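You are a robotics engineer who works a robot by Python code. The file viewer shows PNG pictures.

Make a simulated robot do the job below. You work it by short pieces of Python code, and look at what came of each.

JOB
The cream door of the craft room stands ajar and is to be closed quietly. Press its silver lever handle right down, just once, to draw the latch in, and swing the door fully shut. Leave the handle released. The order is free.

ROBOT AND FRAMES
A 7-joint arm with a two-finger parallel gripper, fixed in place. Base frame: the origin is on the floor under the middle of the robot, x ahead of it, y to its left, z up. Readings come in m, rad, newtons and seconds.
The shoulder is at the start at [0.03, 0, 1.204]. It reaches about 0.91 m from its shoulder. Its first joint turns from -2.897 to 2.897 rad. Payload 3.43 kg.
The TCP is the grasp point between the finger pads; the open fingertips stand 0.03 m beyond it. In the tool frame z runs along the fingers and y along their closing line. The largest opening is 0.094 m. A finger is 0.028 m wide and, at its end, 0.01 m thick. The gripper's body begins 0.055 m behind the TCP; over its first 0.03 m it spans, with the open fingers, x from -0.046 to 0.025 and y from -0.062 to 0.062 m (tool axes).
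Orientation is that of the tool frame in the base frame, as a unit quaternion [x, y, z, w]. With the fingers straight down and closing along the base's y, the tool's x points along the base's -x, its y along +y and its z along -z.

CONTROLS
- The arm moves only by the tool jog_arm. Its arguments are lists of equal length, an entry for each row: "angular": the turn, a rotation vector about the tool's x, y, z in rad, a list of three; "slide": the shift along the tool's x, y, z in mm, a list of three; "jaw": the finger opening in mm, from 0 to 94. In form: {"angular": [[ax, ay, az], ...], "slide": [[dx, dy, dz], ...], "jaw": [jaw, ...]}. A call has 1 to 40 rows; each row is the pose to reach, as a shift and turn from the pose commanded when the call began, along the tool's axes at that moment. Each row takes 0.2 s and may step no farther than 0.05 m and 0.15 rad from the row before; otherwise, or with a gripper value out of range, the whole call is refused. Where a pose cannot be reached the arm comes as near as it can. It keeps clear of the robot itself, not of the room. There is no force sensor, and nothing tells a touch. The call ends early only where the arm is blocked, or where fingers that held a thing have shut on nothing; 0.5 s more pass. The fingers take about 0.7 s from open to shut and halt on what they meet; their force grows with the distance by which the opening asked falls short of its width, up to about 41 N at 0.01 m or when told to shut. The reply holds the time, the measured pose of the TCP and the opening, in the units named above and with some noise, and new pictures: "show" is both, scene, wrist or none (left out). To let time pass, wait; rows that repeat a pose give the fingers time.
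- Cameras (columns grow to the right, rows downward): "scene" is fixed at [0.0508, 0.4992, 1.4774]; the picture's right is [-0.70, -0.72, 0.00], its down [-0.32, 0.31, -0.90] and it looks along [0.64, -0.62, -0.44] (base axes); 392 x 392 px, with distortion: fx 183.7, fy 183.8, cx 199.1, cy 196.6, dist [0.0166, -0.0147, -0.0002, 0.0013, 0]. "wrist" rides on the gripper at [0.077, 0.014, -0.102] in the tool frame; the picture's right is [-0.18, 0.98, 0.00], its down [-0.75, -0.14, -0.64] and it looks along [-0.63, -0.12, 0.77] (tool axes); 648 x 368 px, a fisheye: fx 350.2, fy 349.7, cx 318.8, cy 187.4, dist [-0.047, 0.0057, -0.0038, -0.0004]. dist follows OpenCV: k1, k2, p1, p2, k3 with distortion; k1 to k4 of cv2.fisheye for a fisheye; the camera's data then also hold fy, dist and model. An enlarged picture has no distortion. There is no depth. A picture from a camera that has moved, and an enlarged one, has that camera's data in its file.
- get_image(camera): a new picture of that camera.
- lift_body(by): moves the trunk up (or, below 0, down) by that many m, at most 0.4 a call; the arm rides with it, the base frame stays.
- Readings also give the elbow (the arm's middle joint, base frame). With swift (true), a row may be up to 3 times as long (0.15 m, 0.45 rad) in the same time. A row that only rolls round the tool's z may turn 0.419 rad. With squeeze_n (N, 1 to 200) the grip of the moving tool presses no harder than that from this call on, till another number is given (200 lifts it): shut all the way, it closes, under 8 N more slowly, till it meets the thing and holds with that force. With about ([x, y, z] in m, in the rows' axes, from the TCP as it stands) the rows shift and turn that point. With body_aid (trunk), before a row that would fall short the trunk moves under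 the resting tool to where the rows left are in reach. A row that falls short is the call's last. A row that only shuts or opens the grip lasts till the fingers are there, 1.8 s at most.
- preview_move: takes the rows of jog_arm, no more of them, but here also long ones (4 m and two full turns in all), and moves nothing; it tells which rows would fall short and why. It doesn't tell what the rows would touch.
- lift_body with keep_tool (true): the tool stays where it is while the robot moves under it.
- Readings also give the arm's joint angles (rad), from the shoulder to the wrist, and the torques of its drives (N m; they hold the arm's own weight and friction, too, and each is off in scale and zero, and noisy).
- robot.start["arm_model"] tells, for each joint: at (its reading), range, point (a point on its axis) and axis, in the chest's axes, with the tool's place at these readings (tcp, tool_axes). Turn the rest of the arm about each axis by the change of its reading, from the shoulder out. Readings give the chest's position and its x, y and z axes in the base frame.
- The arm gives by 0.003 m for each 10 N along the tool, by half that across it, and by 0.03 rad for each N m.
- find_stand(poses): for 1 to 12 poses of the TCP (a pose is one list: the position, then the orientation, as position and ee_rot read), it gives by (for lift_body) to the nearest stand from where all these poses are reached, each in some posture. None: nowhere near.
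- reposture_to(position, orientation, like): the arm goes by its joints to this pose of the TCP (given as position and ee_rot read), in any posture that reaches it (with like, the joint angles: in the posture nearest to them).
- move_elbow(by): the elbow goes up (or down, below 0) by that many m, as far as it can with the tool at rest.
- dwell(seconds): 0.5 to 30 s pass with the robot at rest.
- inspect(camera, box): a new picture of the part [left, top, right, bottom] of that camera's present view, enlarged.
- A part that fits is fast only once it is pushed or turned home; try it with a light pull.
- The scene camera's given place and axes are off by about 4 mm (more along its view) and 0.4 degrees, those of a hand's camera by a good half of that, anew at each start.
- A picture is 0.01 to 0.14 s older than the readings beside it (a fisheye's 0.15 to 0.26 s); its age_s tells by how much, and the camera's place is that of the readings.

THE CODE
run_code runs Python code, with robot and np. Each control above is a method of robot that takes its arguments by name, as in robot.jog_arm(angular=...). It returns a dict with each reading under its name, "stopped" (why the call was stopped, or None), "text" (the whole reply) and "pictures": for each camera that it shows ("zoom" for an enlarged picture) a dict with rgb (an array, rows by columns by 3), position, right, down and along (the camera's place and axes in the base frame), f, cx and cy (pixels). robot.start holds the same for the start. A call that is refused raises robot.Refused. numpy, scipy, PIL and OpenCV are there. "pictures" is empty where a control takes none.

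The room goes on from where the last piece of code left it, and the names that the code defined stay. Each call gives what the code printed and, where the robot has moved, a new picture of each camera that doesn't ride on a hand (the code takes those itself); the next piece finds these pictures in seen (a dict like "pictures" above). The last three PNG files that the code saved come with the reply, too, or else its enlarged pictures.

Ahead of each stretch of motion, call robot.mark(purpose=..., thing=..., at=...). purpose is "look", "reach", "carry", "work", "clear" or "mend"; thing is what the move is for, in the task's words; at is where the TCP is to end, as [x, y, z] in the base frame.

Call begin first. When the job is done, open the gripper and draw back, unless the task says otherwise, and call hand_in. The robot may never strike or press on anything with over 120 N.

Request:
begin()

```text
The code runs in /workdir/runs/start0.
time_s: 0.0
position: [0.358, -0.1432, 1.2272]
ee_rot: [0.001, 1.0, 0.0, 0.0]
width: 0.0941
joint angles: [0.284, 0.028, -0.127, 2.063, 0.003, 1.049, -0.415]
joint torques: [-0.98, -8.24, 0.65, -8.32, 0.06, -0.06, -0.13]
elbow: [0.0708, -0.0194, 1.5655]
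trunk travel left (down, up): [-0.214, 0.376]
chest position: [0.001, -0.0002, 1.2053]
chest axes: [[1.0, -0.0002, -0.0001], [0.0002, 1.0, 0.0], [0.0001, 0.0, 1.0]]
at 0 s; pictures: scene
```

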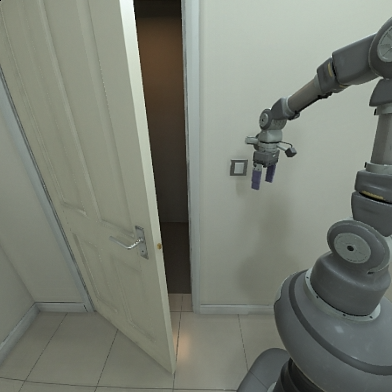

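```python
import json
print({k:(v if k!='pictures' else list(v.keys())) for k,v in robot.start.items()})
p=robot.start['pictures']['scene']
print({k:v for k,v in p.items() if k!='rgb'})
z1=robot.inspect(camera='scene', box=[100,205,180,285])
print({k:v for k,v in z1['pictures']['zoom'].items() if k!='rgb'}, z1['pictures']['zoom']['rgb'].shape)
from PIL import Image
Image.fromarray(z1['pictures']['zoom']['rgb']).save('z1.png')
w=robot.get_image(camera='wrist')
Image.fromarray(w['pictures']['wrist']['rgb']).save('w.png')
Image.fromarray(p['rgb']).resize((1176,1176),Image.LANCZOS).save('s.png')
```

```text
{'stopped': None, 'text': 'time_s: 0.0\nposition: [0.358, -0.1432, 1.2272]\nee_rot: [0.001, 1.0, 0.0, 0.0]\nwidth: 0.0941\njoint angles: [0.284, 0.028, -0.127, 2.063, 0.003, 1.049, -0.415]\njoint torques: [-0.98, -8.24, 0.65, -8.32, 0.06, -0.06, -0.13]\nelbow: [0.0708, -0.0194, 1.5655]\ntrunk travel left (down, up): [-0.214, 0.376]\nchest position: [0.001, -0.0002, 1.2053]\nchest axes: [[1.0, -0.0002, -0.0001], [0.0002, 1.0, 0.0], [0.0001, 0.0, 1.0]]', 'time_s': 0.0, 'position': [0.358, -0.1432, 1.2272], 'ee_rot': [0.001, 1.0, 0.0, 0.0], 'width': 0.0941, 'joint angles': [0.284, 0.028, -0.127, 2.063, 0.003, 1.049, -0.415], 'joint torques': [-0.98, -8.24, 0.65, -8.32, 0.06, -0.06, -0.13], 'elbow': [0.0708, -0.0194, 1.5655], 'trunk travel left (down, up)': [-0.214, 0.376], 'chest position': [0.001, -0.0002, 1.2053], 'chest axes': [[1.0, -0.0002, -0.0001], [0.0002, 1.0, 0.0], [0.0001, 0.0, 1.0]], 'pictures': ['scene', 'wrist'], 'arm_model': {'at': [0.28501, 0.0288, -0.12828, 2.06368, 0.00401, 1.04947, -0.41486], 'range': [[-2.86234, 2.86234], [-1.46608, 2.05949], [-2.56563, 2.56563], [0.03491, 2.56563], [-2.86234, 2.86234], [-2.00713, 2.00713], [-3.00197, 3.00197]], 'point':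 [[0.0299, 0.0, -0.1654], [0.0298, 0.0001, 0.0002], [0.0328, -0.0008, 0.1094], [0.0742, -0.0179, 0.363], [0.1766, -0.0629, 0.342], [0.358, -0.1429, 0.2283], [0.358, -0.1429, 0.1583]], 'axis': [[0.0001, 0.0, -1.0], [0.2811, 0.9597, 0.0], [0.0274, -0.008, 0.9996], [0.4014, 0.9159, -0.0037], [0.7935, -0.3498, -0.4979], [0.4033, 0.9151, -0.0001], [0.0, -0.0001, -1.0]], 'slides': [False, False, False, False, False, False, False], 'tcp': [0.358, -0.1429, 0.0233], 'tool_axes': [[-1.0, 0.0002, 0.0], [0.0002, 1.0, -0.0001], [0.0, -0.0001, -1.0]]}}
{'position': array([0.0508, 0.4992, 1.4774]), 'right': array([-0.6961, -0.7179,  0.    ]), 'down': array([-0.3169,  0.3073, -0.8973]), 'along': array([ 0.6442, -0.6246, -0.4415]), 'f': 183.7, 'cx': 199.1, 'cy': 196.6, 'fy': 183.8, 'dist': array([ 0.0166, -0.0147, -0.0002,  0.0013,  0.    ]), 'model': 'radial', 'age_s': 0.083}
{'position': array([0.0508, 0.4992, 1.4774]), 'right': array([-0.6961, -0.7179,  0.    ]), 'down': array([-0.3169,  0.3073, -0.8973]), 'along': array([ 0.6442, -0.6246, -0.4415]), 'f': 901.5, 'cx': 485.5, 'cy': -40.9, 'age_s': 0.083} (392, 392, 3)
at 0 s; pictures: z1.png, w.png, s.png
```

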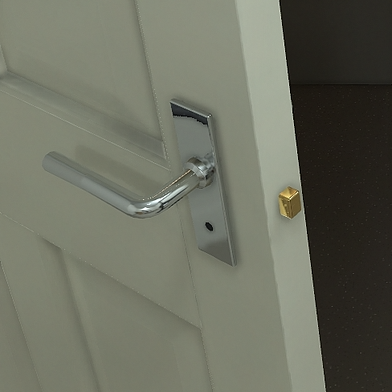

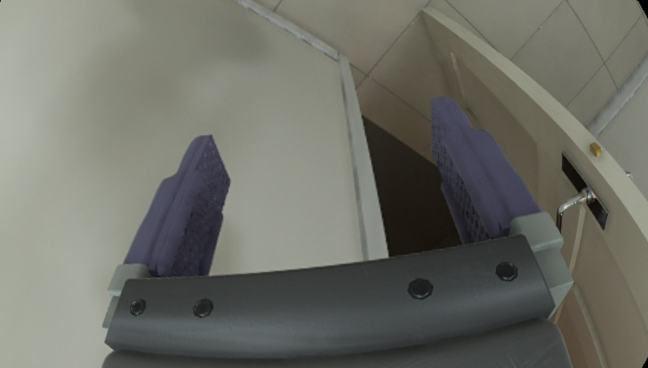

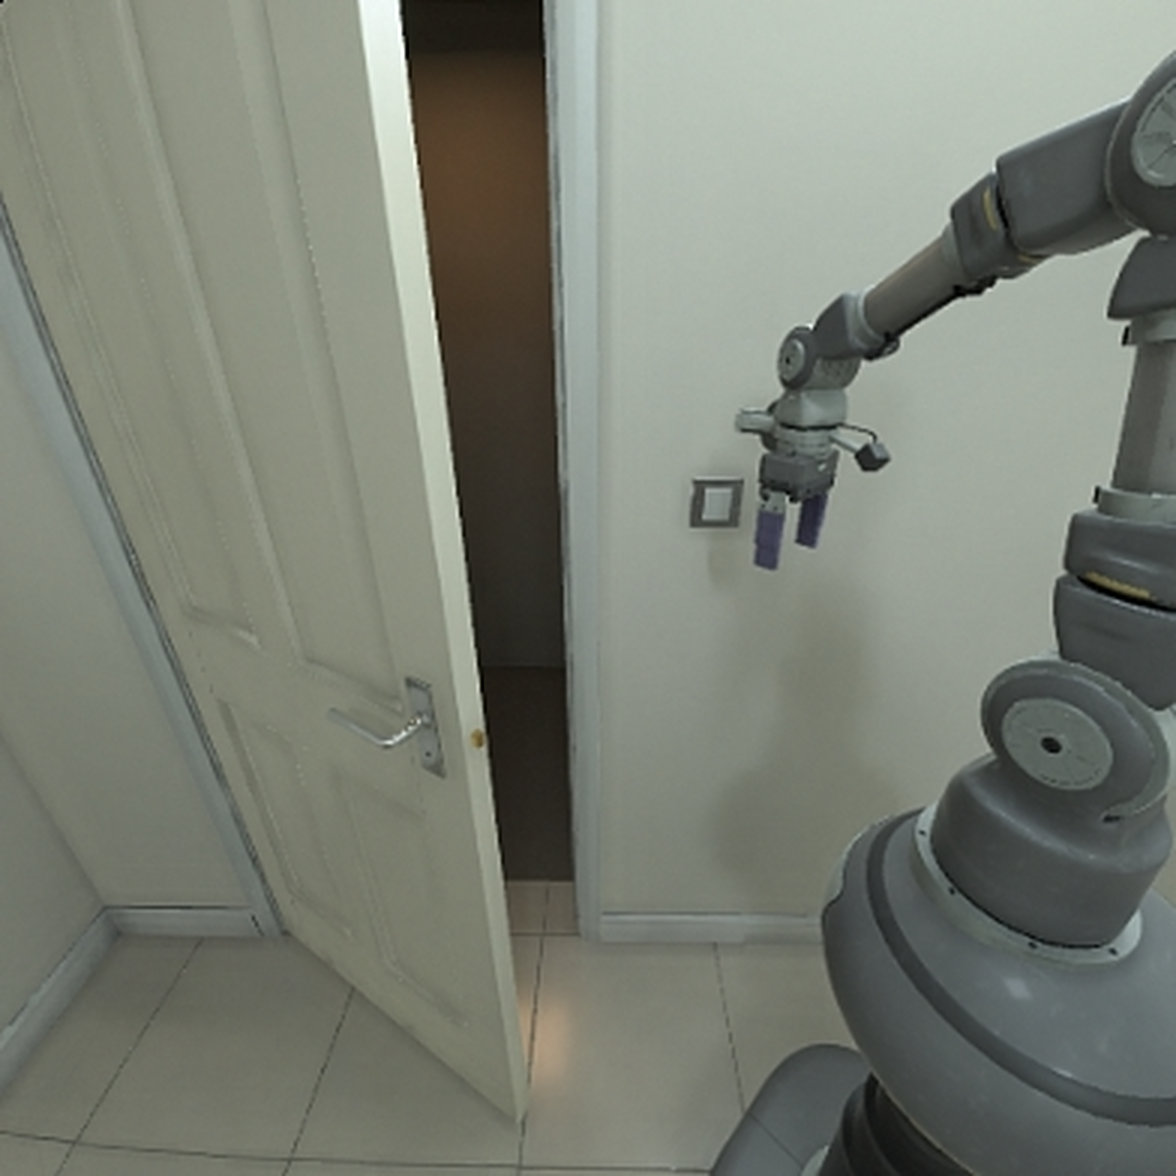

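```python
import cv2
from scipy.spatial.transform import Rotation as Rot
np.set_printoptions(precision=4, suppress=True)
def ray(p,u,v):
    fx=p['f']; fy=p.get('fy',fx)
    K=np.array([[fx,0,p['cx']],[0,fy,p['cy']],[0,0,1.]])
    pt=np.array([[[u,v]]],float)
    if 'dist' in p:
        if p.get('model')=='radial': xy=cv2.undistortPoints(pt,K,np.array(p['dist'],float))[0,0]
        else: xy=cv2.fisheye.undistortPoints(pt,K,np.array(p['dist'],float))[0,0]
    else: xy=np.array([(u-p['cx'])/fx,(v-p['cy'])/fy])
    d=xy[0]*np.array(p['right'])+xy[1]*np.array(p['down'])+np.array(p['along'])
    return np.array(p['position']),d/np.linalg.norm(d)
def proj(p,X):
    X=np.atleast_2d(X)-np.array(p['position'])
    c=np.stack([X@np.array(p['right']),X@np.array(p['down']),X@np.array(p['along'])],1)
    fx=p['f']; fy=p.get('fy',fx)
    K=np.array([[fx,0,p['cx']],[0,fy,p['cy']],[0,0,1.]])
    if 'dist' in p:
        if p.get('model')=='radial': return cv2.projectPoints(c[:,None,:],np.zeros(3),np.zeros(3),K,np.array(p['dist'],float))[0][:,0]
        return cv2.fisheye.projectPoints(c[:,None,:].copy(),np.zeros(3),np.zeros(3),K,np.array(p['dist'],float))[0][:,0]
    return np.stack([fx*c[:,0]/c[:,2]+p['cx'],fy*c[:,1]/c[:,2]+p['cy']],1)
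def onz(p,u,v,z=0):
    o,d=ray(p,u,v); return o+d*(z-o[2])/d[2]
def onplane(p,u,v,P,n):
    o,d=ray(p,u,v); return o+d*((np.array(P)-o)@n)/(d@n)
def tri(*rs):
    A=np.zeros((3,3));b=np.zeros(3)
    for o,d in rs:
        M=np.eye(3)-np.outer(d,d);A+=M;b+=M@o
    X=np.linalg.solve(A,b)
    return X,[float(np.linalg.norm(np.cross(X-o,d))) for o,d in rs]
def zoom(cam,box,name,scale=2.5):
    z=robot.inspect(camera=cam,box=box)['pictures']['zoom']
    im=Image.fromarray(z['rgb']); 
    im.resize((int(im.width*scale),int(im.height*scale)),Image.LANCZOS).save(name)
    print(name,z['rgb'].shape,scale)
    return z
S0=robot.start['pictures']['scene']; W0=w['pictures']['wrist']
print({k:v for k,v in W0.items() if k!='rgb'})
za=zoom('scene',[65,275,125,335],'a.png')
zb=zoom('scene',[145,330,205,390],'b.png')
zc=zoom('scene',[160,275,220,335],'c.png')
for u,v in [(286,932),(520,1122),(582,938),(600,940),(810,945),(120,935)]:
    print(u,v,onz(S0,u/3,v/3))
```

```text
{'position': array([ 0.2817, -0.129 ,  1.3277]), 'right': array([ 0.1848,  0.9827, -0.0009]), 'down': array([ 0.7534, -0.1412,  0.6422]), 'along': array([ 0.6311, -0.1194, -0.7665]), 'f': 350.2, 'cx': 318.8, 'cy': 187.4, 'fy': 349.7, 'dist': array([-0.047 ,  0.0057, -0.0038, -0.0004]), 'model': 'fisheye', 'age_s': 0.204}
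a.png (392, 392, 3) 2.5
b.png (392, 392, 3) 2.5
c.png (392, 392, 3) 2.5
286 932 [1.2967 0.4558 0.    ]
520 1122 [0.5452 0.2424 0.    ]
582 938 [ 0.7329 -0.1045  0.    ]
600 940 [ 0.696  -0.1352 -0.    ]
810 945 [ 0.3043 -0.5222  0.    ]
120 935 [1.5954 0.783  0.    ]
at 0 s; pictures: a.png, b.png, c.png
```

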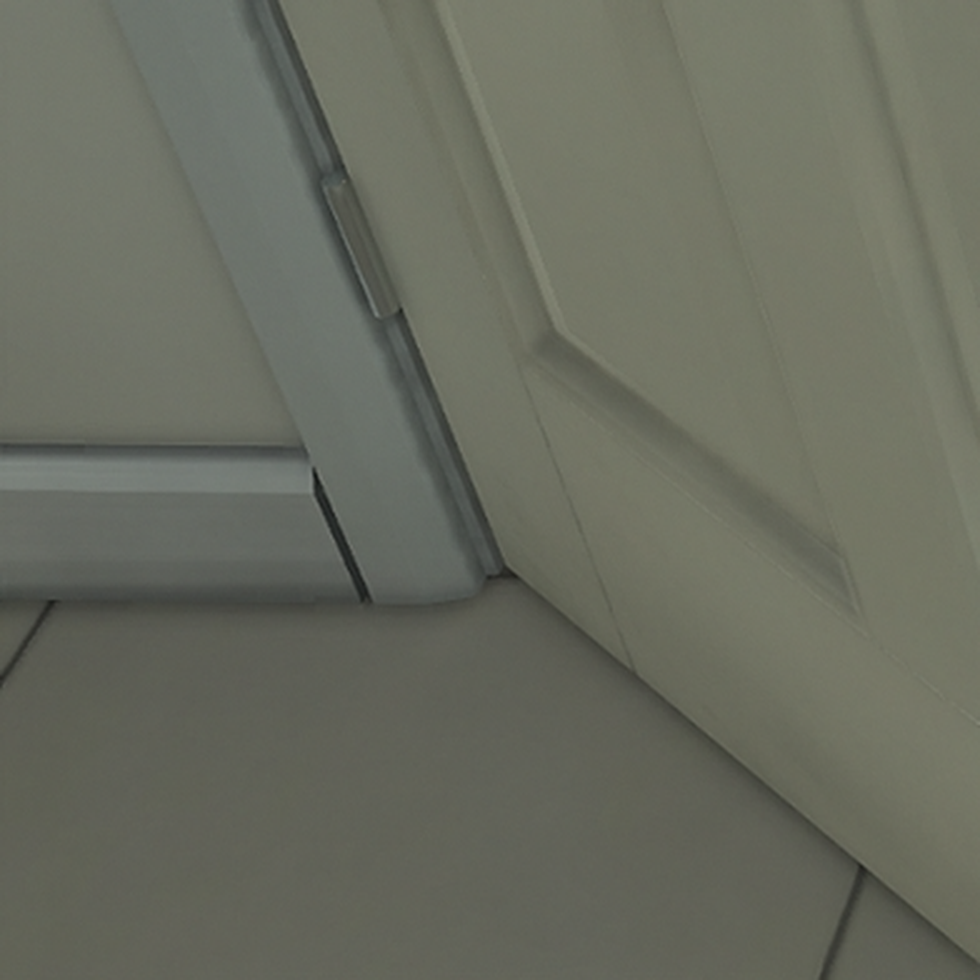

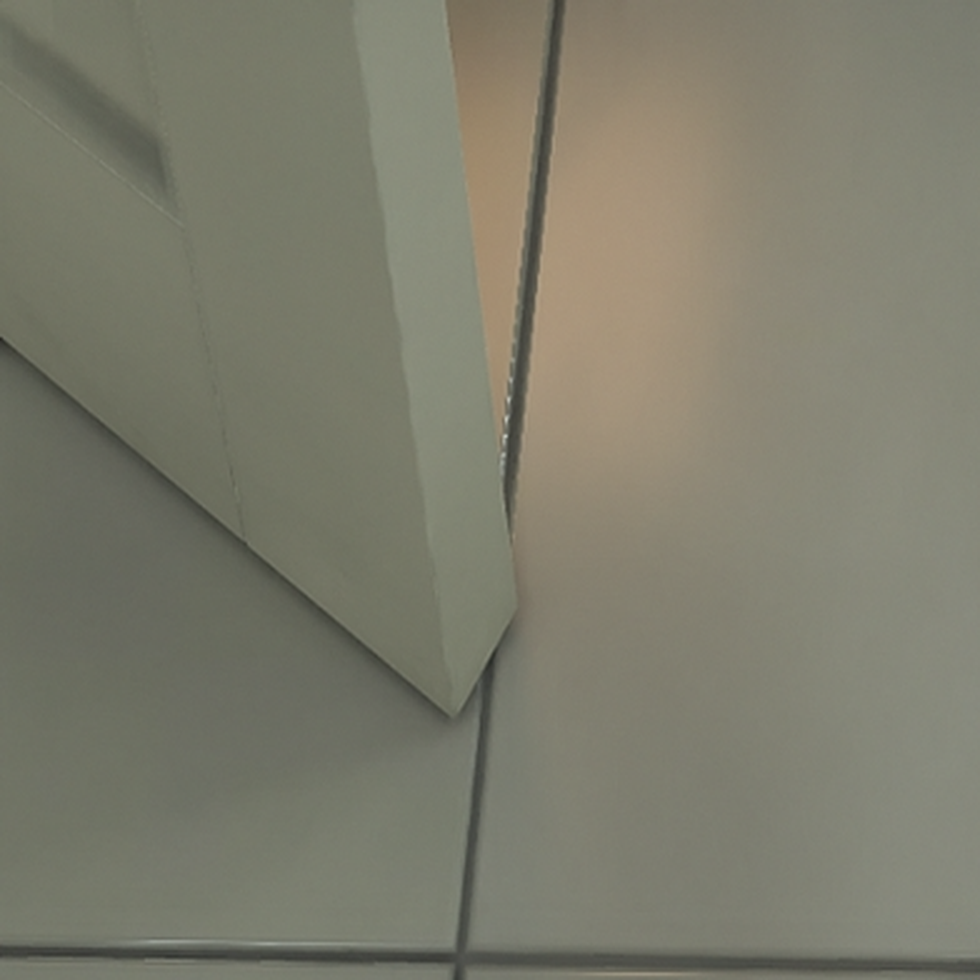

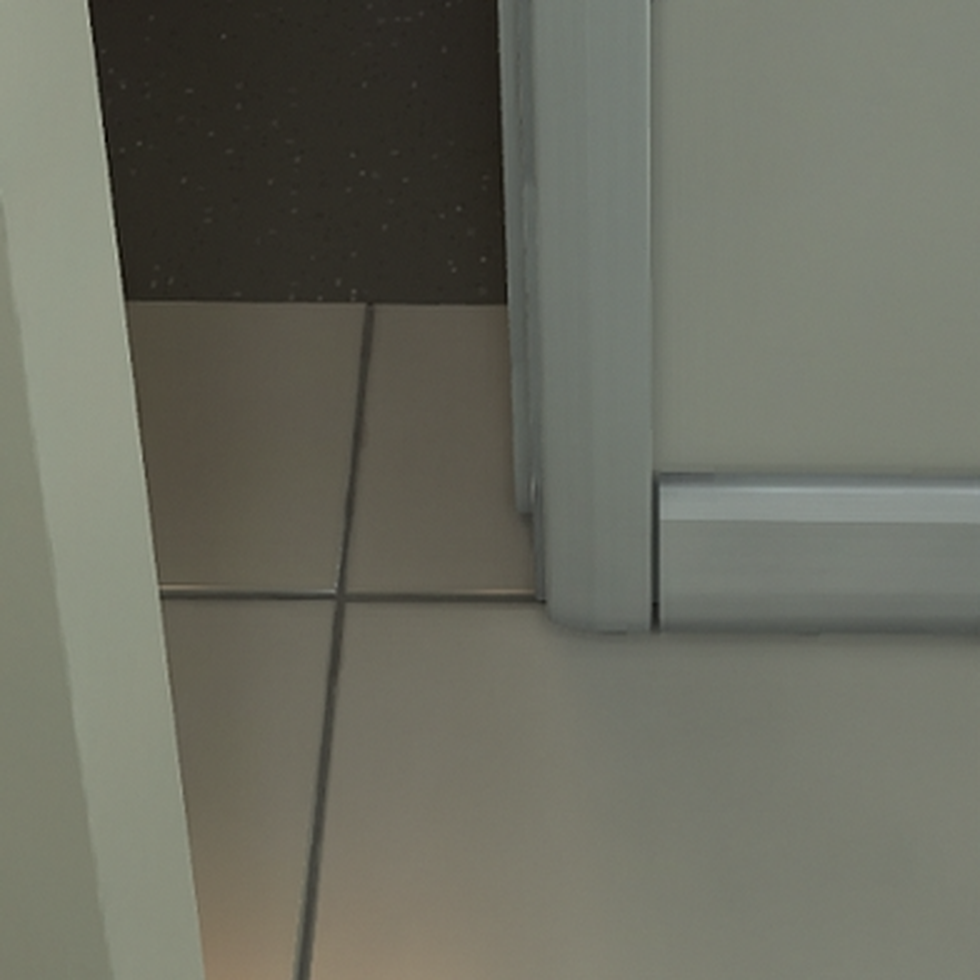

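```python
def px(u,v,s=2.5): return ((u+0.5)/s-0.5,(v+0.5)/s-0.5)
for nm,z,u,v,h in [('door hinge bottom',za,508,570,0.008),('jamb h',za,495,576,0),('arch h',za,372,604,0),('door bot',za,862,866,0.008),('door bot',zb,0,338,0.008),('door corner',zb,453,717,0.008),('door corner back',zb,517,605,0.008),('jamb l',zc,540,601,0),('stop',zc,520,514,0),('tile',zc,162,594,0),('tile',zc,341,597,0),('tile',zb,461,958,0),('arch l',zc,650,632,0),('thr',zc,130,300,0),('thr',zc,505,305,0)]:
    print(nm,onz(z,*px(u,v),h))
zd=zoom('scene',[104,212,169,277],'a.png')
ze=zoom('wrist',[540,125,648,240],'b.png',2)
zf=zoom('wrist',[320,0,460,130],'c.png',2)
```

```text
door hinge bottom [1.2913 0.4522 0.008 ]
jamb h [1.2993 0.4576 0.    ]
arch h [1.3268 0.5059 0.    ]
door bot [1.0336 0.3816 0.008 ]
door bot [0.7742 0.3112 0.008 ]
door corner [0.5445 0.2482 0.008 ]
door corner back [0.5542 0.2101 0.008 ]
jamb l [ 0.743  -0.1036  0.    ]
stop [ 0.7824 -0.1259  0.    ]
tile [0.875  0.0276 0.    ]
tile [ 0.8126 -0.0347  0.    ]
tile [0.4911 0.2851 0.    ]
arch l [ 0.6947 -0.1318  0.    ]
thr [ 1.0167 -0.0541  0.    ]
thr [ 0.8737 -0.1974  0.    ]
a.png (392, 392, 3) 2.5
b.png (648, 648, 3) 2
c.png (648, 648, 3) 2
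at 0 s; pictures: a.png, b.png, c.png
```

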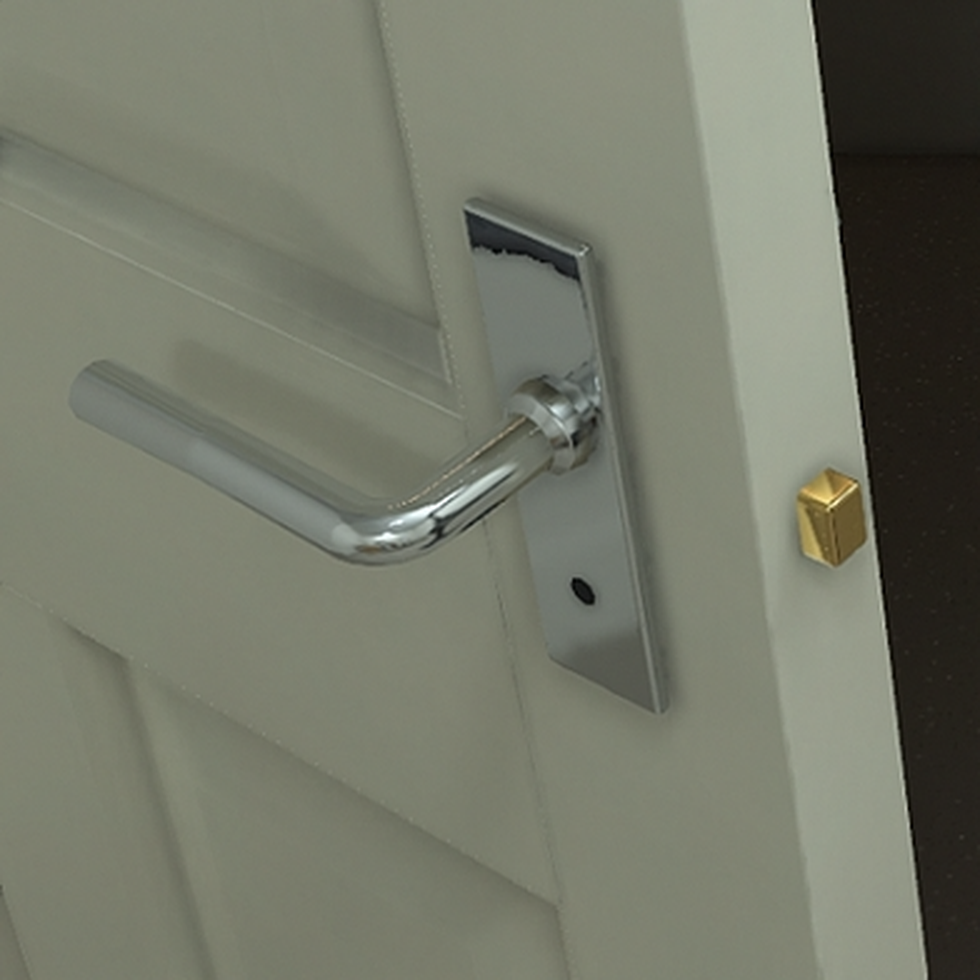

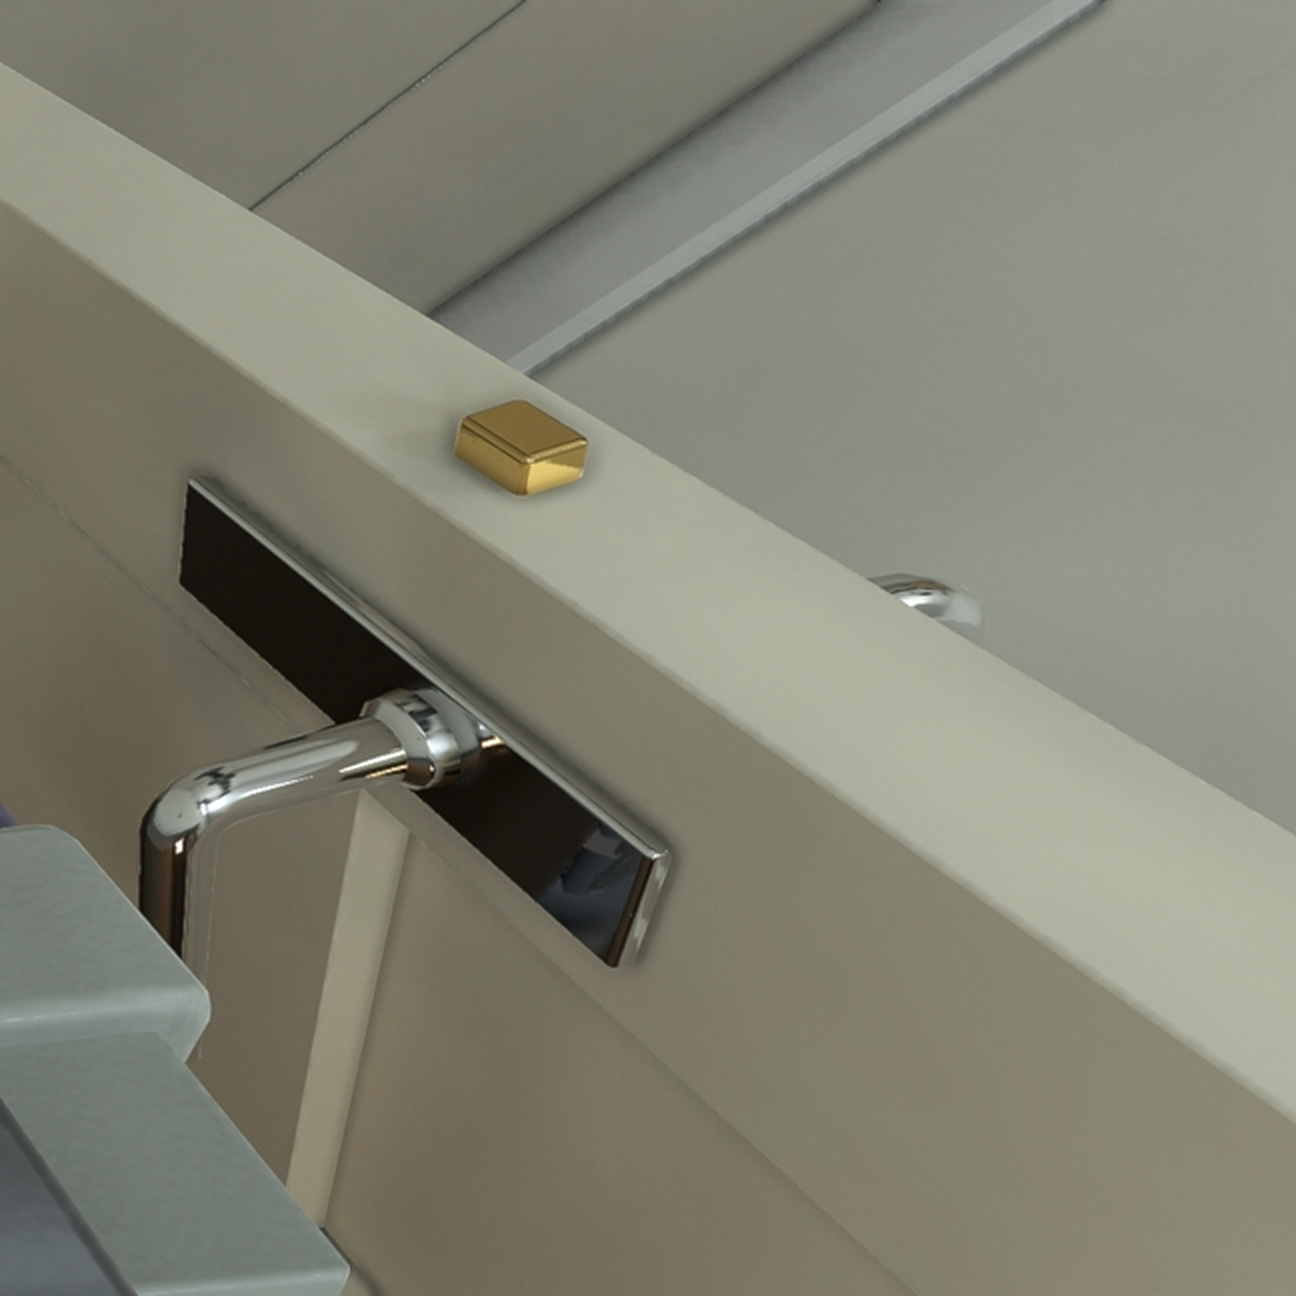

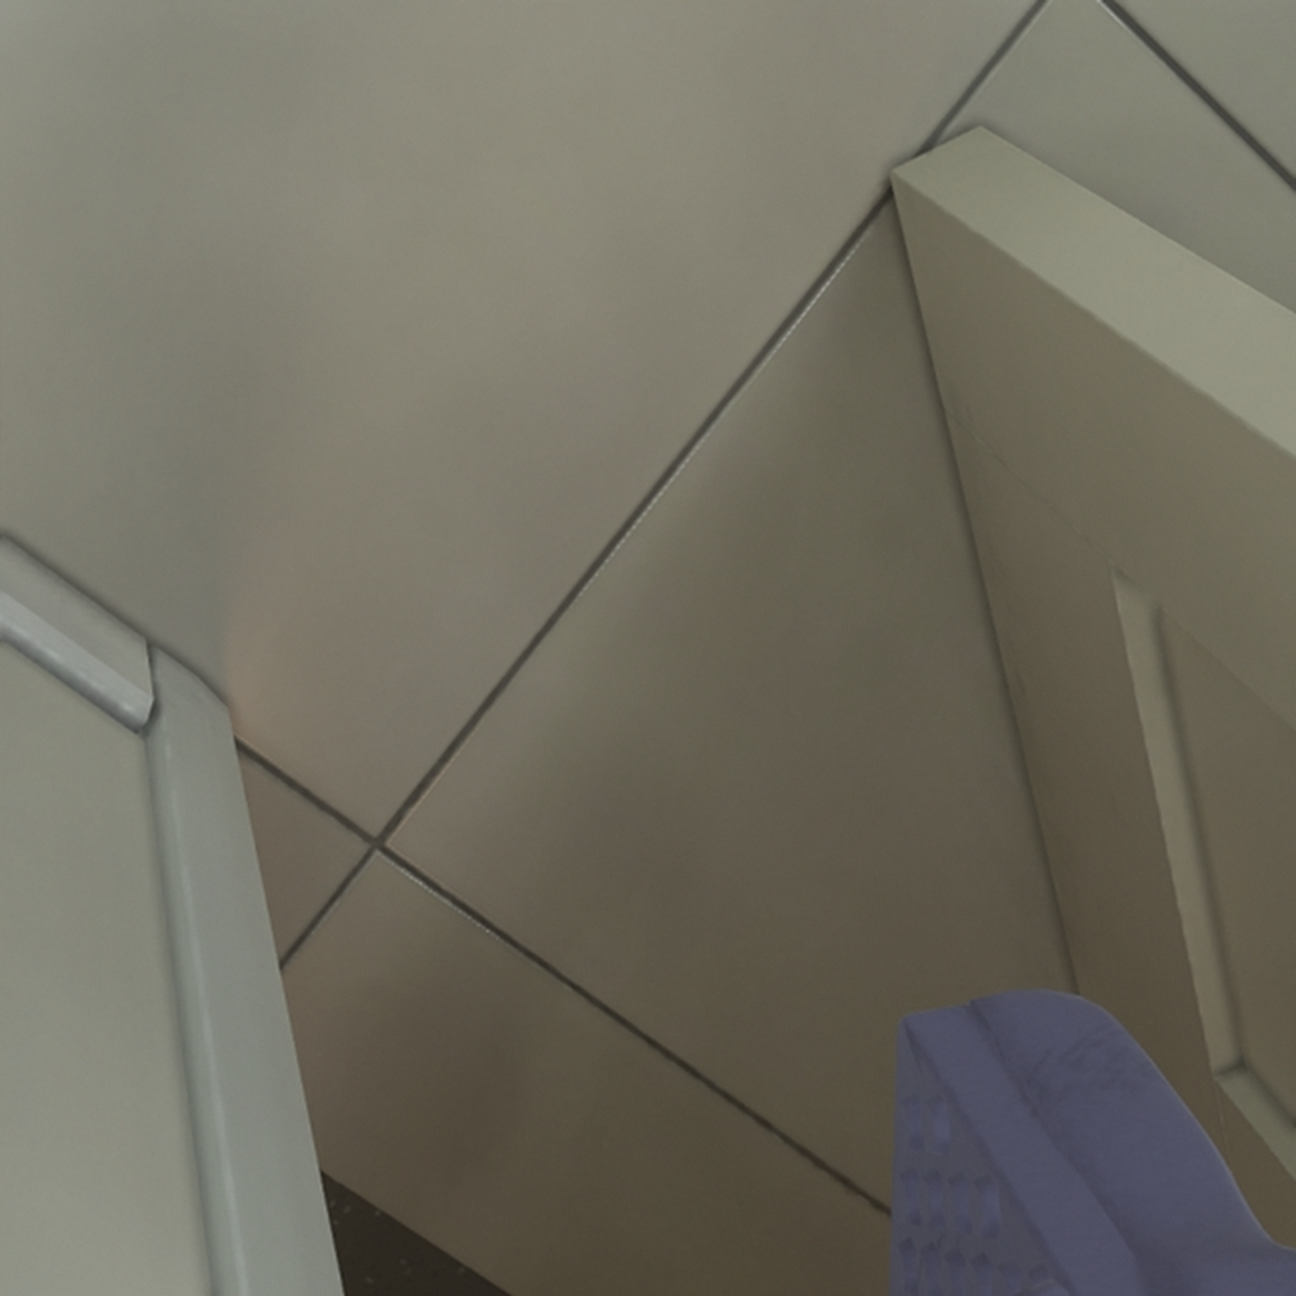

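```python
for nm,a,b in [('ft',(832,510),(585,441)),('bt',(860,485),(527,462)),('fb',(836,567),(521,401)),('bb',(865,540),(463,420))]:
    print(nm,tri(ray(zd,*px(*a)),ray(ze,*px(*b,2))))
print('corner',tri(ray(zb,*px(453,717)),ray(zf,*px(980,125,2))),onz(zf,*px(980,125,2),0.008))
print('corner b',tri(ray(zb,*px(517,605)),ray(zf,*px(891,173,2))),onz(zf,*px(891,173,2),0.008))
print('tile',tri(ray(zc,*px(341,597)),ray(zf,*px(379,844,2))),onz(zf,*px(379,844,2)))
print('tile2',onz(zf,*px(890,1215,2)),onz(zf,*px(237,738,2)),'doorback',onz(zf,*px(1078,990,2),0.008))
print('bend',tri(ray(zd,*px(375,540)),ray(ze,*px(950,620,2))))
C=np.array([0.5445,0.2482,0]); H=np.array([1.2913,0.4522,0])
u=(H-C)/np.linalg.norm(H-C); n=np.array([-u[1],u[0],0]); print(u,n,np.degrees(np.arctan2(u[1],u[0])),np.linalg.norm(H-C))
def loc(X): return np.array([(X-C)@u,(X-C)@n,X[2]])
for nm,a,off in [('plate tl',(464,208),0.007),('plate tr',(582,254),0.007),('plate br',(657,713),0.007),('plate bl',(551,657),0.007),('collar',(540,433),0.018),('key',(583,590),0.007),('edge',(682,0),0),('edge',(818,975),0)]:
    print(nm,loc(onplane(zd,*px(*a),C+n*off,n)))
for off in [0.05,0.06,0.07,0.08]:
    print(off,[loc(onplane(zd,*px(*a),C+n*off,n)) for a in [(90,390),(200,453),(320,520),(385,556)]])
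```

```text
ft (array([0.5438, 0.2325, 1.0093]), [0.0032277016621370534, 0.0032277016621369767])
bt (array([0.5471, 0.2223, 1.0094]), [0.003490114649499248, 0.0034901146494994376])
fb (array([0.5442, 0.2332, 0.9912]), [0.0033203860309224823, 0.003320386030922576])
bb (array([0.5473, 0.2225, 0.9912]), [0.0032690290499563747, 0.003269029049956471])
corner (array([0.553 , 0.249 , 0.0039]), [0.007019865602403581, 0.007019865602403696]) [0.5591 0.2502 0.008 ]
corner b (array([0.5631, 0.2112, 0.0055]), [0.007956681006702646, 0.007956681006702644]) [0.5705 0.2131 0.008 ]
tile (array([ 0.821 , -0.034 ,  0.0002]), [0.007792824517117863, 0.007792824517118086]) [ 0.8293 -0.0321  0.    ]
tile2 [1.0936 0.2294 0.    ] [ 0.7628 -0.0964  0.    ] doorback [0.9716 0.3203 0.008 ]
bend (array([0.5997, 0.3234, 1.0224]), [0.004888043380930856, 0.0048880433809306185])
[0.9647 0.2635 0.    ] [-0.2635  0.9647  0.    ] 15.278486718058726 0.7741616368692005
plate tl [0.0838 0.007  1.0784]
plate tr [0.0432 0.007  1.0796]
plate br [0.0436 0.007  0.9322]
plate bl [0.0825 0.007  0.9326]
collar [0.0559 0.018  1.0279]
key [0.0645 0.007  0.9646]
edge [0.0047 0.     1.1585]
edge [ 0.0046 -0.      0.8508]
0.05 [array([0.1923, 0.05  , 1.0075]), array([0.149, 0.05 , 1.005]), array([0.1039, 0.05  , 1.003 ]), array([0.0806, 0.05  , 1.0021])]
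0.06 [array([0.1736, 0.06  , 1.0221]), array([0.1316, 0.06  , 1.0197]), array([0.088 , 0.06  , 1.0178]), array([0.0653, 0.06  , 1.0169])]
0.07 [array([0.1549, 0.07  , 1.0367]), array([0.1143, 0.07  , 1.0343]), array([0.072 , 0.07  , 1.0325]), array([0.0501, 0.07  , 1.0316])]
0.08 [array([0.1362, 0.08  , 1.0513]), array([0.0969, 0.08  , 1.049 ]), array([0.0561, 0.08  , 1.0472]), array([0.0349, 0.08  , 1.0464])]
at 0 s; pictures: none, as the robot has not moved
```

```python
zg=zoom('scene',[230,120,305,195],'a.png')
zh=zoom('scene',[160,150,225,215],'b.png')
zi=zoom('scene',[0,60,130,190],'c.png')
Z=np.array([0,0,1.])
def grasp_R(u,n,yaw,pitch):
    a=-(np.cos(pitch)*n+np.sin(pitch)*Z)
    z=np.sin(yaw)*u+np.cos(yaw)*a
    x=np.cos(yaw)*u-np.sin(yaw)*a   # camera away from the door
    y=np.cross(z,x)
    return Rot.from_matrix(np.stack([x,y,z],1))
SP=C+0.063*u+0.06*n+1.021*Z
Hh=np.array([1.292,0.46,0])
def door_pose(P,R,press,swing,SP=SP,n=n,Hh=Hh):
    Rp=Rot.from_rotvec(n*press); P=SP+Rp.apply(P-SP); R=Rp*R
    Rs=Rot.from_rotvec(Z*swing); return Hh+Rs.apply(P-Hh),Rs*R
Rg=grasp_R(u,n,np.radians(38),np.radians(15)); Pg=SP+0.075*u-0.010*Rg.as_matrix()[:,2]
print(Pg,Rg.as_matrix())
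poses=[]
for pr,sw in [(0,0),(25,0),(50,0),(45,15),(45,30),(0,30)]:
    P,R=door_pose(Pg,Rg,np.radians(pr),np.radians(sw)); poses.append(list(P)+list(R.as_quat())); print(pr,sw,P,np.linalg.norm(P-0.205*R.as_matrix()[:,2]-[0.03,0,1.204]))
print(robot.find_stand(poses=[[float(a) for a in p] for p in poses])['text'])
```

```text
a.png (392, 392, 3) 2.5
b.png (392, 392, 3) 2.5
c.png (392, 392, 3) 2.5
[0.6539 0.3482 1.023 ] [[ 0.6035  0.0682  0.7945]
 [ 0.7813 -0.2497 -0.572 ]
 [ 0.1593  0.9659 -0.204 ]]
0 0 [0.6539 0.3482 1.023 ] 0.6697072109801716
25 0 [0.6485 0.3467 0.9938] 0.6863000186018339
50 0 [0.6317 0.3421 0.9696] 0.7111469515589843
45 15 [0.6884 0.1774 0.9738] 0.6090395271700138
45 30 [0.7821 0.0308 0.9738] 0.6173675576383988
0 30 [0.7953 0.0441 1.023 ] 0.5859920147268537
by: None
at 0 s; pictures: scene, a.png, b.png, c.png
```

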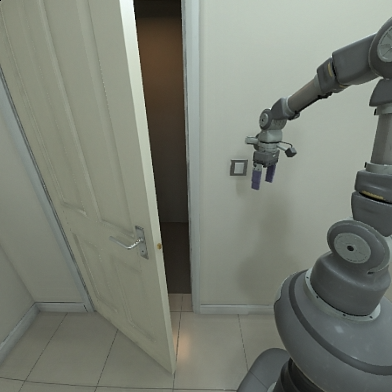

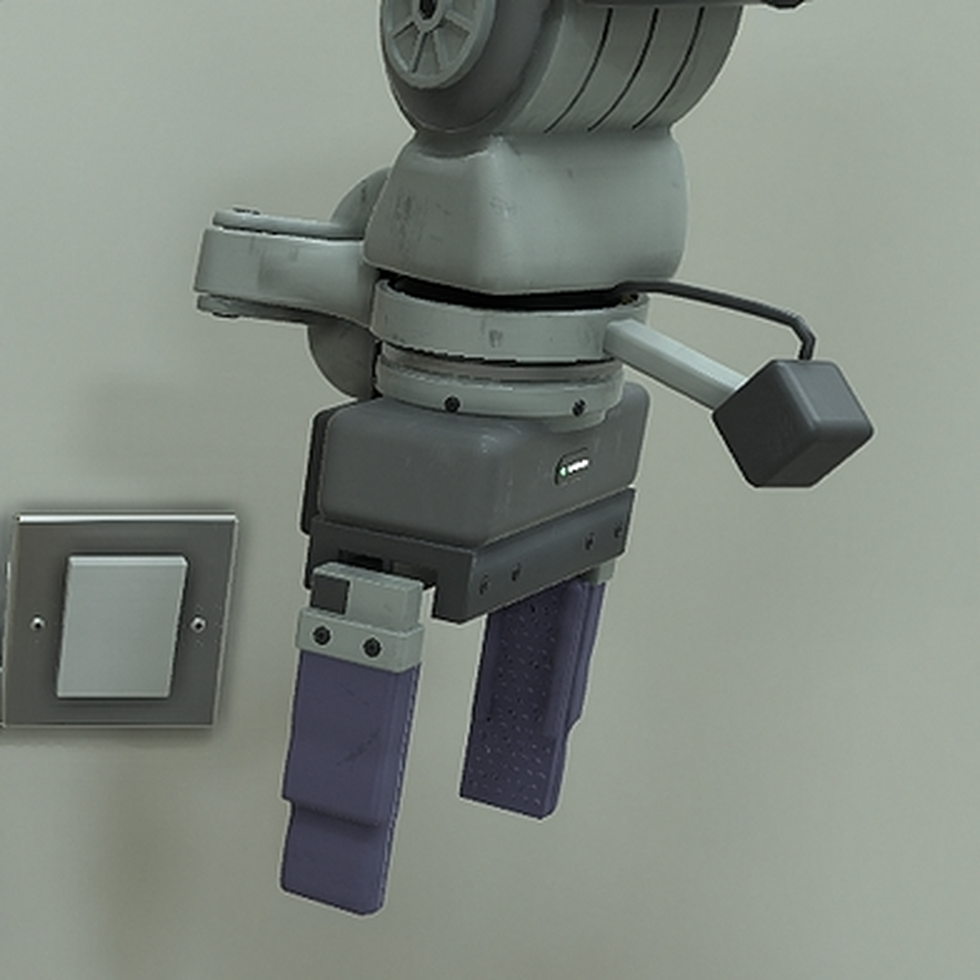

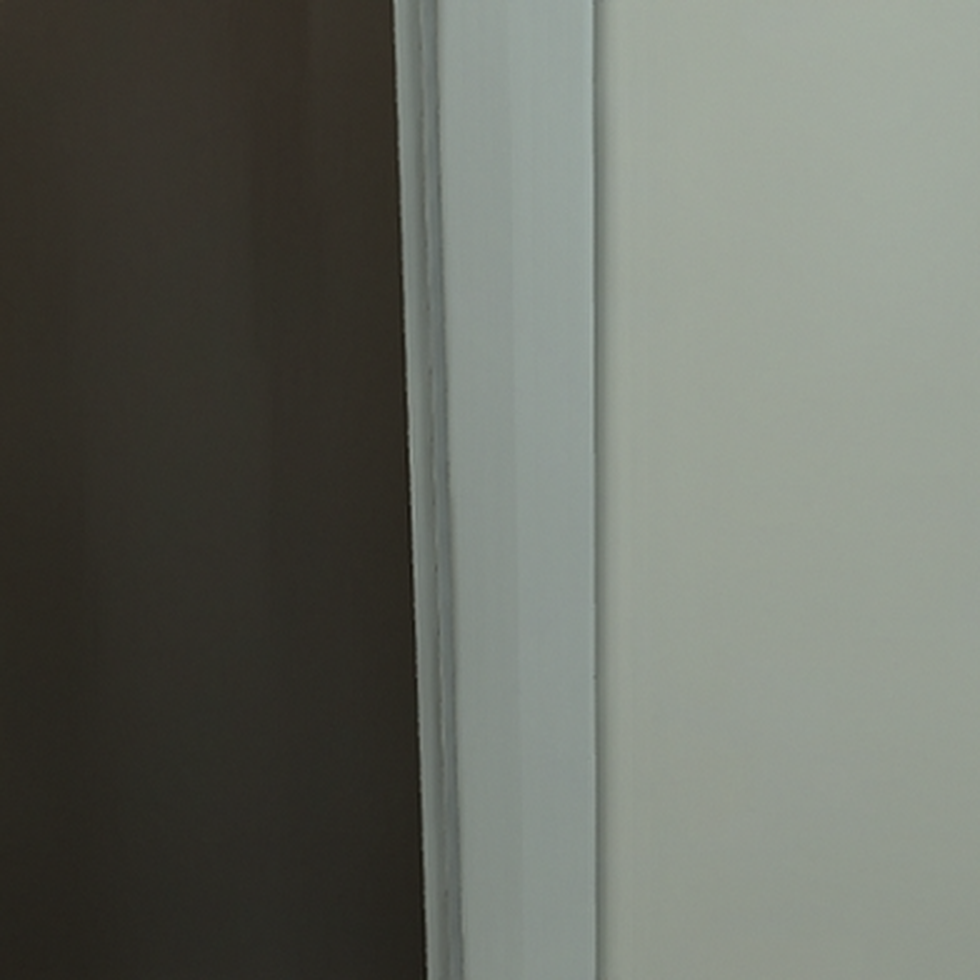

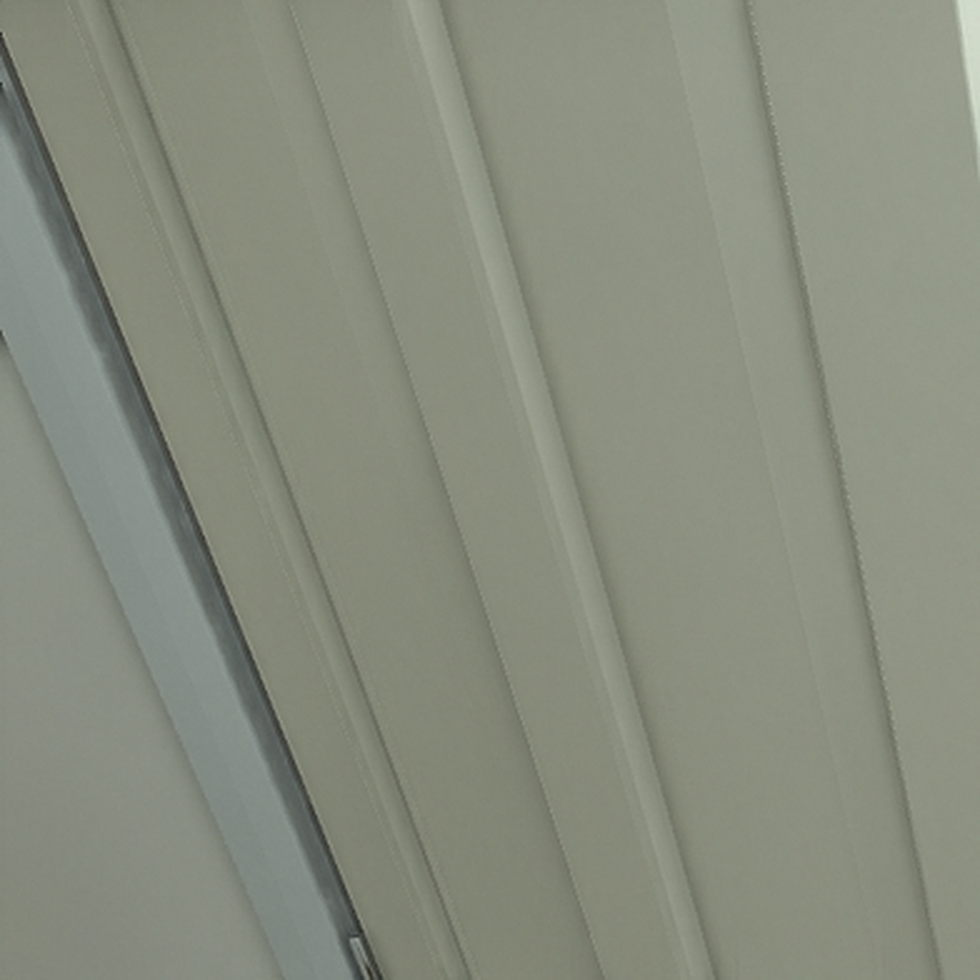

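```python
AM=robot.start['arm_model']
def fk(q,chest=np.array([0.001,0,1.2045])):
    T=np.eye(4); pts=[];axs=[]
    for i in range(7):
        p=np.array(AM['point'][i]);a=np.array(AM['axis'][i]);a=a/np.linalg.norm(a)
        pts.append(T[:3,:3]@p+T[:3,3]+chest); axs.append(T[:3,:3]@a)
        R=Rot.from_rotvec(a*(q[i]-AM['at'][i])).as_matrix()
        M=np.eye(4);M[:3,:3]=R;M[:3,3]=p-R@p;T=T@M
    return T[:3,:3]@np.array(AM['tcp'])+T[:3,3]+chest, T[:3,:3]@np.array(AM['tool_axes']).T, np.array(pts), np.array(axs)
def jac(q):
    P,R,pts,axs=fk(q); return np.vstack([np.cross(axs,P-pts).T,axs.T])
def ik(q,P,R,it=30):
    q=np.array(q,float)
    for _ in range(it):
        p,r,_,_=fk(q); e=np.r_[P-p,Rot.from_matrix(R.as_matrix()@r.T).as_rotvec()]
        J=jac(q); q=q+J.T@np.linalg.solve(J@J.T+1e-4*np.eye(6),e)
        if np.linalg.norm(e)<1e-4:break
    return q,np.linalg.norm(e)
P0=np.array(robot.start['position']);R0=Rot.from_quat(robot.start['ee_rot'])
for a in [(200,260),(215,315),(225,212),(310,345),(305,520)]:
    print(a,R0.inv().apply(onplane(zg,*px(*a),P0,np.array([0,1.,0]))-P0))
print('tips',(proj(zg,P0+R0.apply([[-0.014,-0.047,0.03],[0.014,-0.047,0.03],[-0.014,0.057,0.03],[0.014,0.057,0.03]]))+0.5)*2.5)
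for yaw,pitch in [(42,0),(45,0),(45,8),(50,0),(50,10)]:
    Rg=grasp_R(u,n,np.radians(yaw),np.radians(pitch)); Pg=SP+0.078*u-0.010*Rg.as_matrix()[:,2]
    poses=[];ds=[]
    for pr,sw in [(0,0),(25,0),(45,0),(45,15),(45,30),(0,30)]:
        P,R=door_pose(Pg,Rg,np.radians(pr),np.radians(sw)); poses.append([float(a) for a in list(P)+list(R.as_quat())]); ds.append(np.linalg.norm(P-0.205*R.as_matrix()[:,2]-[0.03,0,1.204]))
    print(yaw,pitch,np.array(ds),robot.find_stand(poses=poses)['text'])
print(robot.get_image(camera='scene')['text'])
```

```text
(200, 260) [-0.099   0.0002 -0.1319]
(215, 315) [-0.0919  0.0002 -0.1168]
(225, 212) [-0.0923  0.0002 -0.1462]
(310, 345) [-0.0593  0.0001 -0.1126]
(305, 520) [-0.0536  0.0001 -0.0622]
tips [[458.4005 804.6808]
 [542.3371 828.7119]
 [279.5958 896.6797]
 [366.7902 925.4587]]
42 0 [0.6712 0.6694 0.6765 0.5783 0.5959 0.594 ] by: -0.1
45 0 [0.6607 0.6586 0.6667 0.5717 0.595  0.5928] by: -0.1
45 8 [0.6544 0.6614 0.6762 0.5832 0.6042 0.5876] by: -0.1
50 0 [0.6436 0.641  0.6508 0.562  0.5951 0.5926] by: -0.1
50 10 [0.6362 0.6442 0.6617 0.5754 0.6059 0.587 ] by: -0.1
taken
at 0 s; pictures: scene
```

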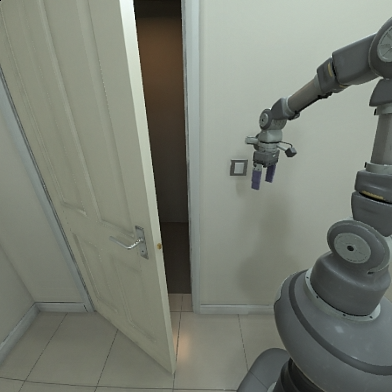

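```python
from scipy.spatial.transform import Slerp
from scipy.interpolate import CubicSpline
cmdP=P0.copy(); cmdR=R0
def rows(poses,jaws,P=None,R=None):
    P=cmdP if P is None else P; R=cmdR if R is None else R
    return dict(angular=[[float(a) for a in (R.inv()*r).as_rotvec()] for p,r in poses], slide=[[float(a) for a in 1000*R.inv().apply(p-P)] for p,r in poses], jaw=[float(j) for j in jaws])
def steps(poses):
    ps=[(cmdP,cmdR)]+list(poses)
    return max(np.linalg.norm(b[0]-a[0]) for a,b in zip(ps,ps[1:])),max((a[1].inv()*b[1]).magnitude() for a,b in zip(ps,ps[1:]))
def bez(cp,t):
    cp=[np.array(c,float) for c in cp]
    while len(cp)>1: cp=[a*(1-t)+b*t for a,b in zip(cp,cp[1:])]
    return cp[0]
def ease(N,a=0.25):
    t=(np.arange(N)+0.5)/N; v=np.minimum(1,np.minimum(t,1-t)/a); s=np.cumsum(v); return s/s[-1]
def approach(Rg,Pg,back=0.085,N=22):
    Pp=Pg-back*Rg.as_matrix()[:,2]
    cp=[P0,[0.37,0.15,1.15],Pp-0.16*Rg.as_matrix()[:,2]+[0,-0.03,0],Pp]
    sl=Slerp([0,1],Rot.concatenate([R0,Rg]))
    return [(bez(cp,s),sl(min(1,s))) for s in ease(N)]
for flip in [0,1]:
    Rg=grasp_R(u,n,np.radians(45),np.radians(0))*Rot.from_rotvec([0,0,np.pi*flip]); Pg=SP+0.078*u-0.010*Rg.as_matrix()[:,2]
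    ap=approach(Rg,Pg); print(steps(ap))
    ps=ap+[door_pose(Pg,Rg,np.radians(pr),np.radians(sw)) for pr,sw in [(0,0),(15,0),(30,0),(45,0),(45,10),(45,20),(45,30),(22,30),(0,30)]]
    print(robot.preview_move(**rows(ps,[60]*len(ps)))['text'])
    q=np.array(robot.start['joint angles'])
    for i,(p,r) in enumerate(ps):
        q,e=ik(q,p,r)
        if i%3==0 or i>21: print(i,p,q,round(e,4),fk(q)[2][3])
    print([robot.find_stand(poses=[[float(a) for a in list(p)+list(r.as_quat())]])['text'] for p,r in ps[21:]])
```

```text
(np.float64(0.05405149609527547), 0.14592344320191658)
would fall short: row 30, 31 (row 30: joint 2, 5 at its end (1 is at the shoulder); short by 0.008 m and 0.14 rad; another posture of the arm reaches the last pose; with body_aid the robot looks for a place from which the rows are in reach)
0 [ 0.3582 -0.1384  1.2259] [ 0.2816  0.0211 -0.1248  2.0786  0.0123  1.0363 -0.4018] 0.0 [ 0.0726 -0.0169  1.5679]
3 [ 0.3626 -0.0662  1.2058] [ 0.2087 -0.0582 -0.0503  2.2408  0.1367  0.8421 -0.2029] 0.0 [ 0.0463 -0.0051  1.5703]
6 [0.3796 0.0775 1.1601] [ 0.0436 -0.063   0.2208  2.4811  0.2893  0.268   0.3359] 0.0 [0.0447 0.0077 1.5703]
9 [0.4097 0.2129 1.1107] [-0.725   0.2625 -0.051   2.4562 -2.2385  0.4481  3.5745] 0.0 [0.1298 0.0852 1.5465]
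12 [0.4523 0.3185 1.0668] [-0.9     0.6686  0.0351  2.1339 -2.001   0.9292  3.8548] 0.0 [0.1882 0.2006 1.4671]
15 [0.5074 0.3824 1.0347] [-0.9818  1.0179  0.0092  1.6592 -1.7868  1.2216  3.9613] 0.0 [0.2135 0.2741 1.3639]
18 [0.5621 0.3952 1.0219] [-0.9675  1.2756 -0.0333  1.2088 -1.6576  1.4033  3.9845] 0.0 [0.2356 0.295  1.2747]
21 [0.5822 0.3903 1.021 ] [-0.9456  1.3603 -0.0485  1.0438 -1.6256  1.4574  3.9804] 0.0001 [0.2451 0.2939 1.2441]
22 [0.656  0.3482 1.021 ] [-0.8277  1.4122 -0.0889  0.9224 -1.6755  1.3391  3.9273] 0.0 [0.2804 0.2668 1.2253]
23 [0.6537 0.3476 1.0026] [-0.7903  1.3701 -0.0092  0.9463 -1.5937  1.2597  3.6817] 0.0 [0.2872 0.2585 1.2405]
24 [0.6469 0.3457 0.9855] [-0.745   1.3506  0.0801  0.9301 -1.484   1.2276  3.3999] 0.0 [0.2958 0.2486 1.2477]
25 [0.636  0.3427 0.9708] [-0.6998  1.357   0.1737  0.8726 -1.3592  1.2541  3.0975] 0.0 [0.3047 0.2392 1.2458]
26 [0.6663 0.2306 0.9708] [-0.5601  1.1439  0.0381  1.3626 -1.6236  0.9039  3.3407] 0.0 [0.3238 0.1855 1.3213]
27 [0.7157 0.1254 0.9708] [-0.4074  1.095  -0.097   1.4942 -2.0605  0.6223  3.5872] 0.0 [0.345  0.1317 1.3383]
28 [0.7825 0.0304 0.9708] [-0.1528  1.1519 -0.0815  1.346  -2.6152  0.421   3.8197] 0.0 [0.3749 0.05   1.3186]
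29 [0.7935 0.0415 0.9944] [ 0.082   1.2009  0.2639  1.3781 -2.9805  0.7528  4.0907] 0.0001 [ 0.3829 -0.019   1.3025]
30 [0.7971 0.0452 1.021 ] [ 0.1795  1.2891  0.4125  1.3569 -3.2097  1.0273  4.3516] 0.0 [ 0.3869 -0.0492  1.2729]
['by: -0.1', 'by: -0.1', 'by: -0.1', 'by: -0.1', 'by: -0.1', 'by: -0.1', 'by: 0.0', 'by: -0.1', 'by: -0.1', 'by: -0.2']
(np.float64(0.05405149609527547), 0.11039599837442671)
every row is in reach
0 [ 0.3582 -0.1384  1.2259] [ 0.2774  0.0205 -0.1213  2.0792 -0.0035  1.035  -0.3992] 0.0 [ 0.0725 -0.0165  1.5679]
3 [ 0.3626 -0.0662  1.2058] [ 0.1467 -0.0431  0.0158  2.223  -0.1431  0.875  -0.114 ] 0.0001 [ 0.0524 -0.0025  1.57  ]
6 [0.3796 0.0775 1.1601] [-0.1303  0.1024  0.3363  2.2788 -0.6463  0.8026  0.7163] 0.0 [0.101  0.0218 1.5632]
9 [0.4097 0.2129 1.1107] [-0.4901  0.4997  0.4057  2.0338 -1.0535  1.1122  1.2158] 0.0 [0.2043 0.1095 1.5077]
12 [0.4523 0.3185 1.0668] [-0.7457  0.8642  0.3259  1.6511 -1.261   1.3956  1.2022] 0.0 [0.2429 0.2124 1.414 ]
15 [0.5074 0.3824 1.0347] [-0.8846  1.156   0.2018  1.2749 -1.4593  1.5276  1.0065] 0.0 [0.2454 0.274  1.3178]
18 [0.5621 0.3952 1.0219] [-0.9134  1.3244  0.0772  1.0728 -1.6327  1.5193  0.8605] 0.0 [0.2497 0.2884 1.2572]
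21 [0.5822 0.3903 1.021 ] [-0.9063  1.3599  0.03    1.0438 -1.6938  1.4987  0.8351] 0.0 [0.2542 0.2871 1.2442]
22 [0.656  0.3482 1.021 ] [-0.7931  1.4104 -0.0112  0.9224 -1.7452  1.3756  0.7805] 0.0 [0.2874 0.26   1.2258]
23 [0.6537 0.3476 1.0026] [-0.7565  1.371   0.0653  0.9463 -1.6597  1.2953  0.538 ] 0.0 [0.2939 0.2518 1.2402]
24 [0.6469 0.3457 0.9855] [-0.714   1.3541  0.1505  0.9301 -1.547   1.2603  0.2602] 0.0 [0.3017 0.2423 1.2467]
25 [0.636  0.3427 0.9708] [-0.6731  1.3625  0.2393  0.8724 -1.4198  1.2824 -0.0387] 0.0 [0.3095 0.2337 1.2443]
26 [0.6663 0.2306 0.9708] [-0.5131  1.1472  0.1137  1.3625 -1.6745  0.9499  0.1945] 0.0 [0.3311 0.1742 1.3204]
27 [0.7157 0.1254 0.9708] [-0.3499  1.0922 -0.0114  1.4941 -2.0811  0.6706  0.4018] 0.0 [0.3507 0.1164 1.3391]
28 [0.7825 0.0304 0.9708] [-0.1101  1.15   -0.0122  1.346  -2.5867  0.4426  0.5921] 0.0 [0.3763 0.0379 1.3192]
29 [0.7935 0.0415 0.9944] [ 0.118   1.211   0.3221  1.3781 -2.9841  0.7587  0.8947] 0.0001 [ 0.383  -0.0296  1.2996]
30 [0.7971 0.0452 1.021 ] [ 0.2151  1.3052  0.4721  1.357  -3.2327  1.024   1.1624] 0.0 [ 0.3862 -0.06    1.268 ]
['by: -0.1', 'by: -0.1', 'by: -0.1', 'by: -0.1', 'by: -0.1', 'by: -0.1', 'by: 0.0', 'by: -0.1', 'by: -0.1', 'by: -0.2']
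at 0 s; pictures: scene
```

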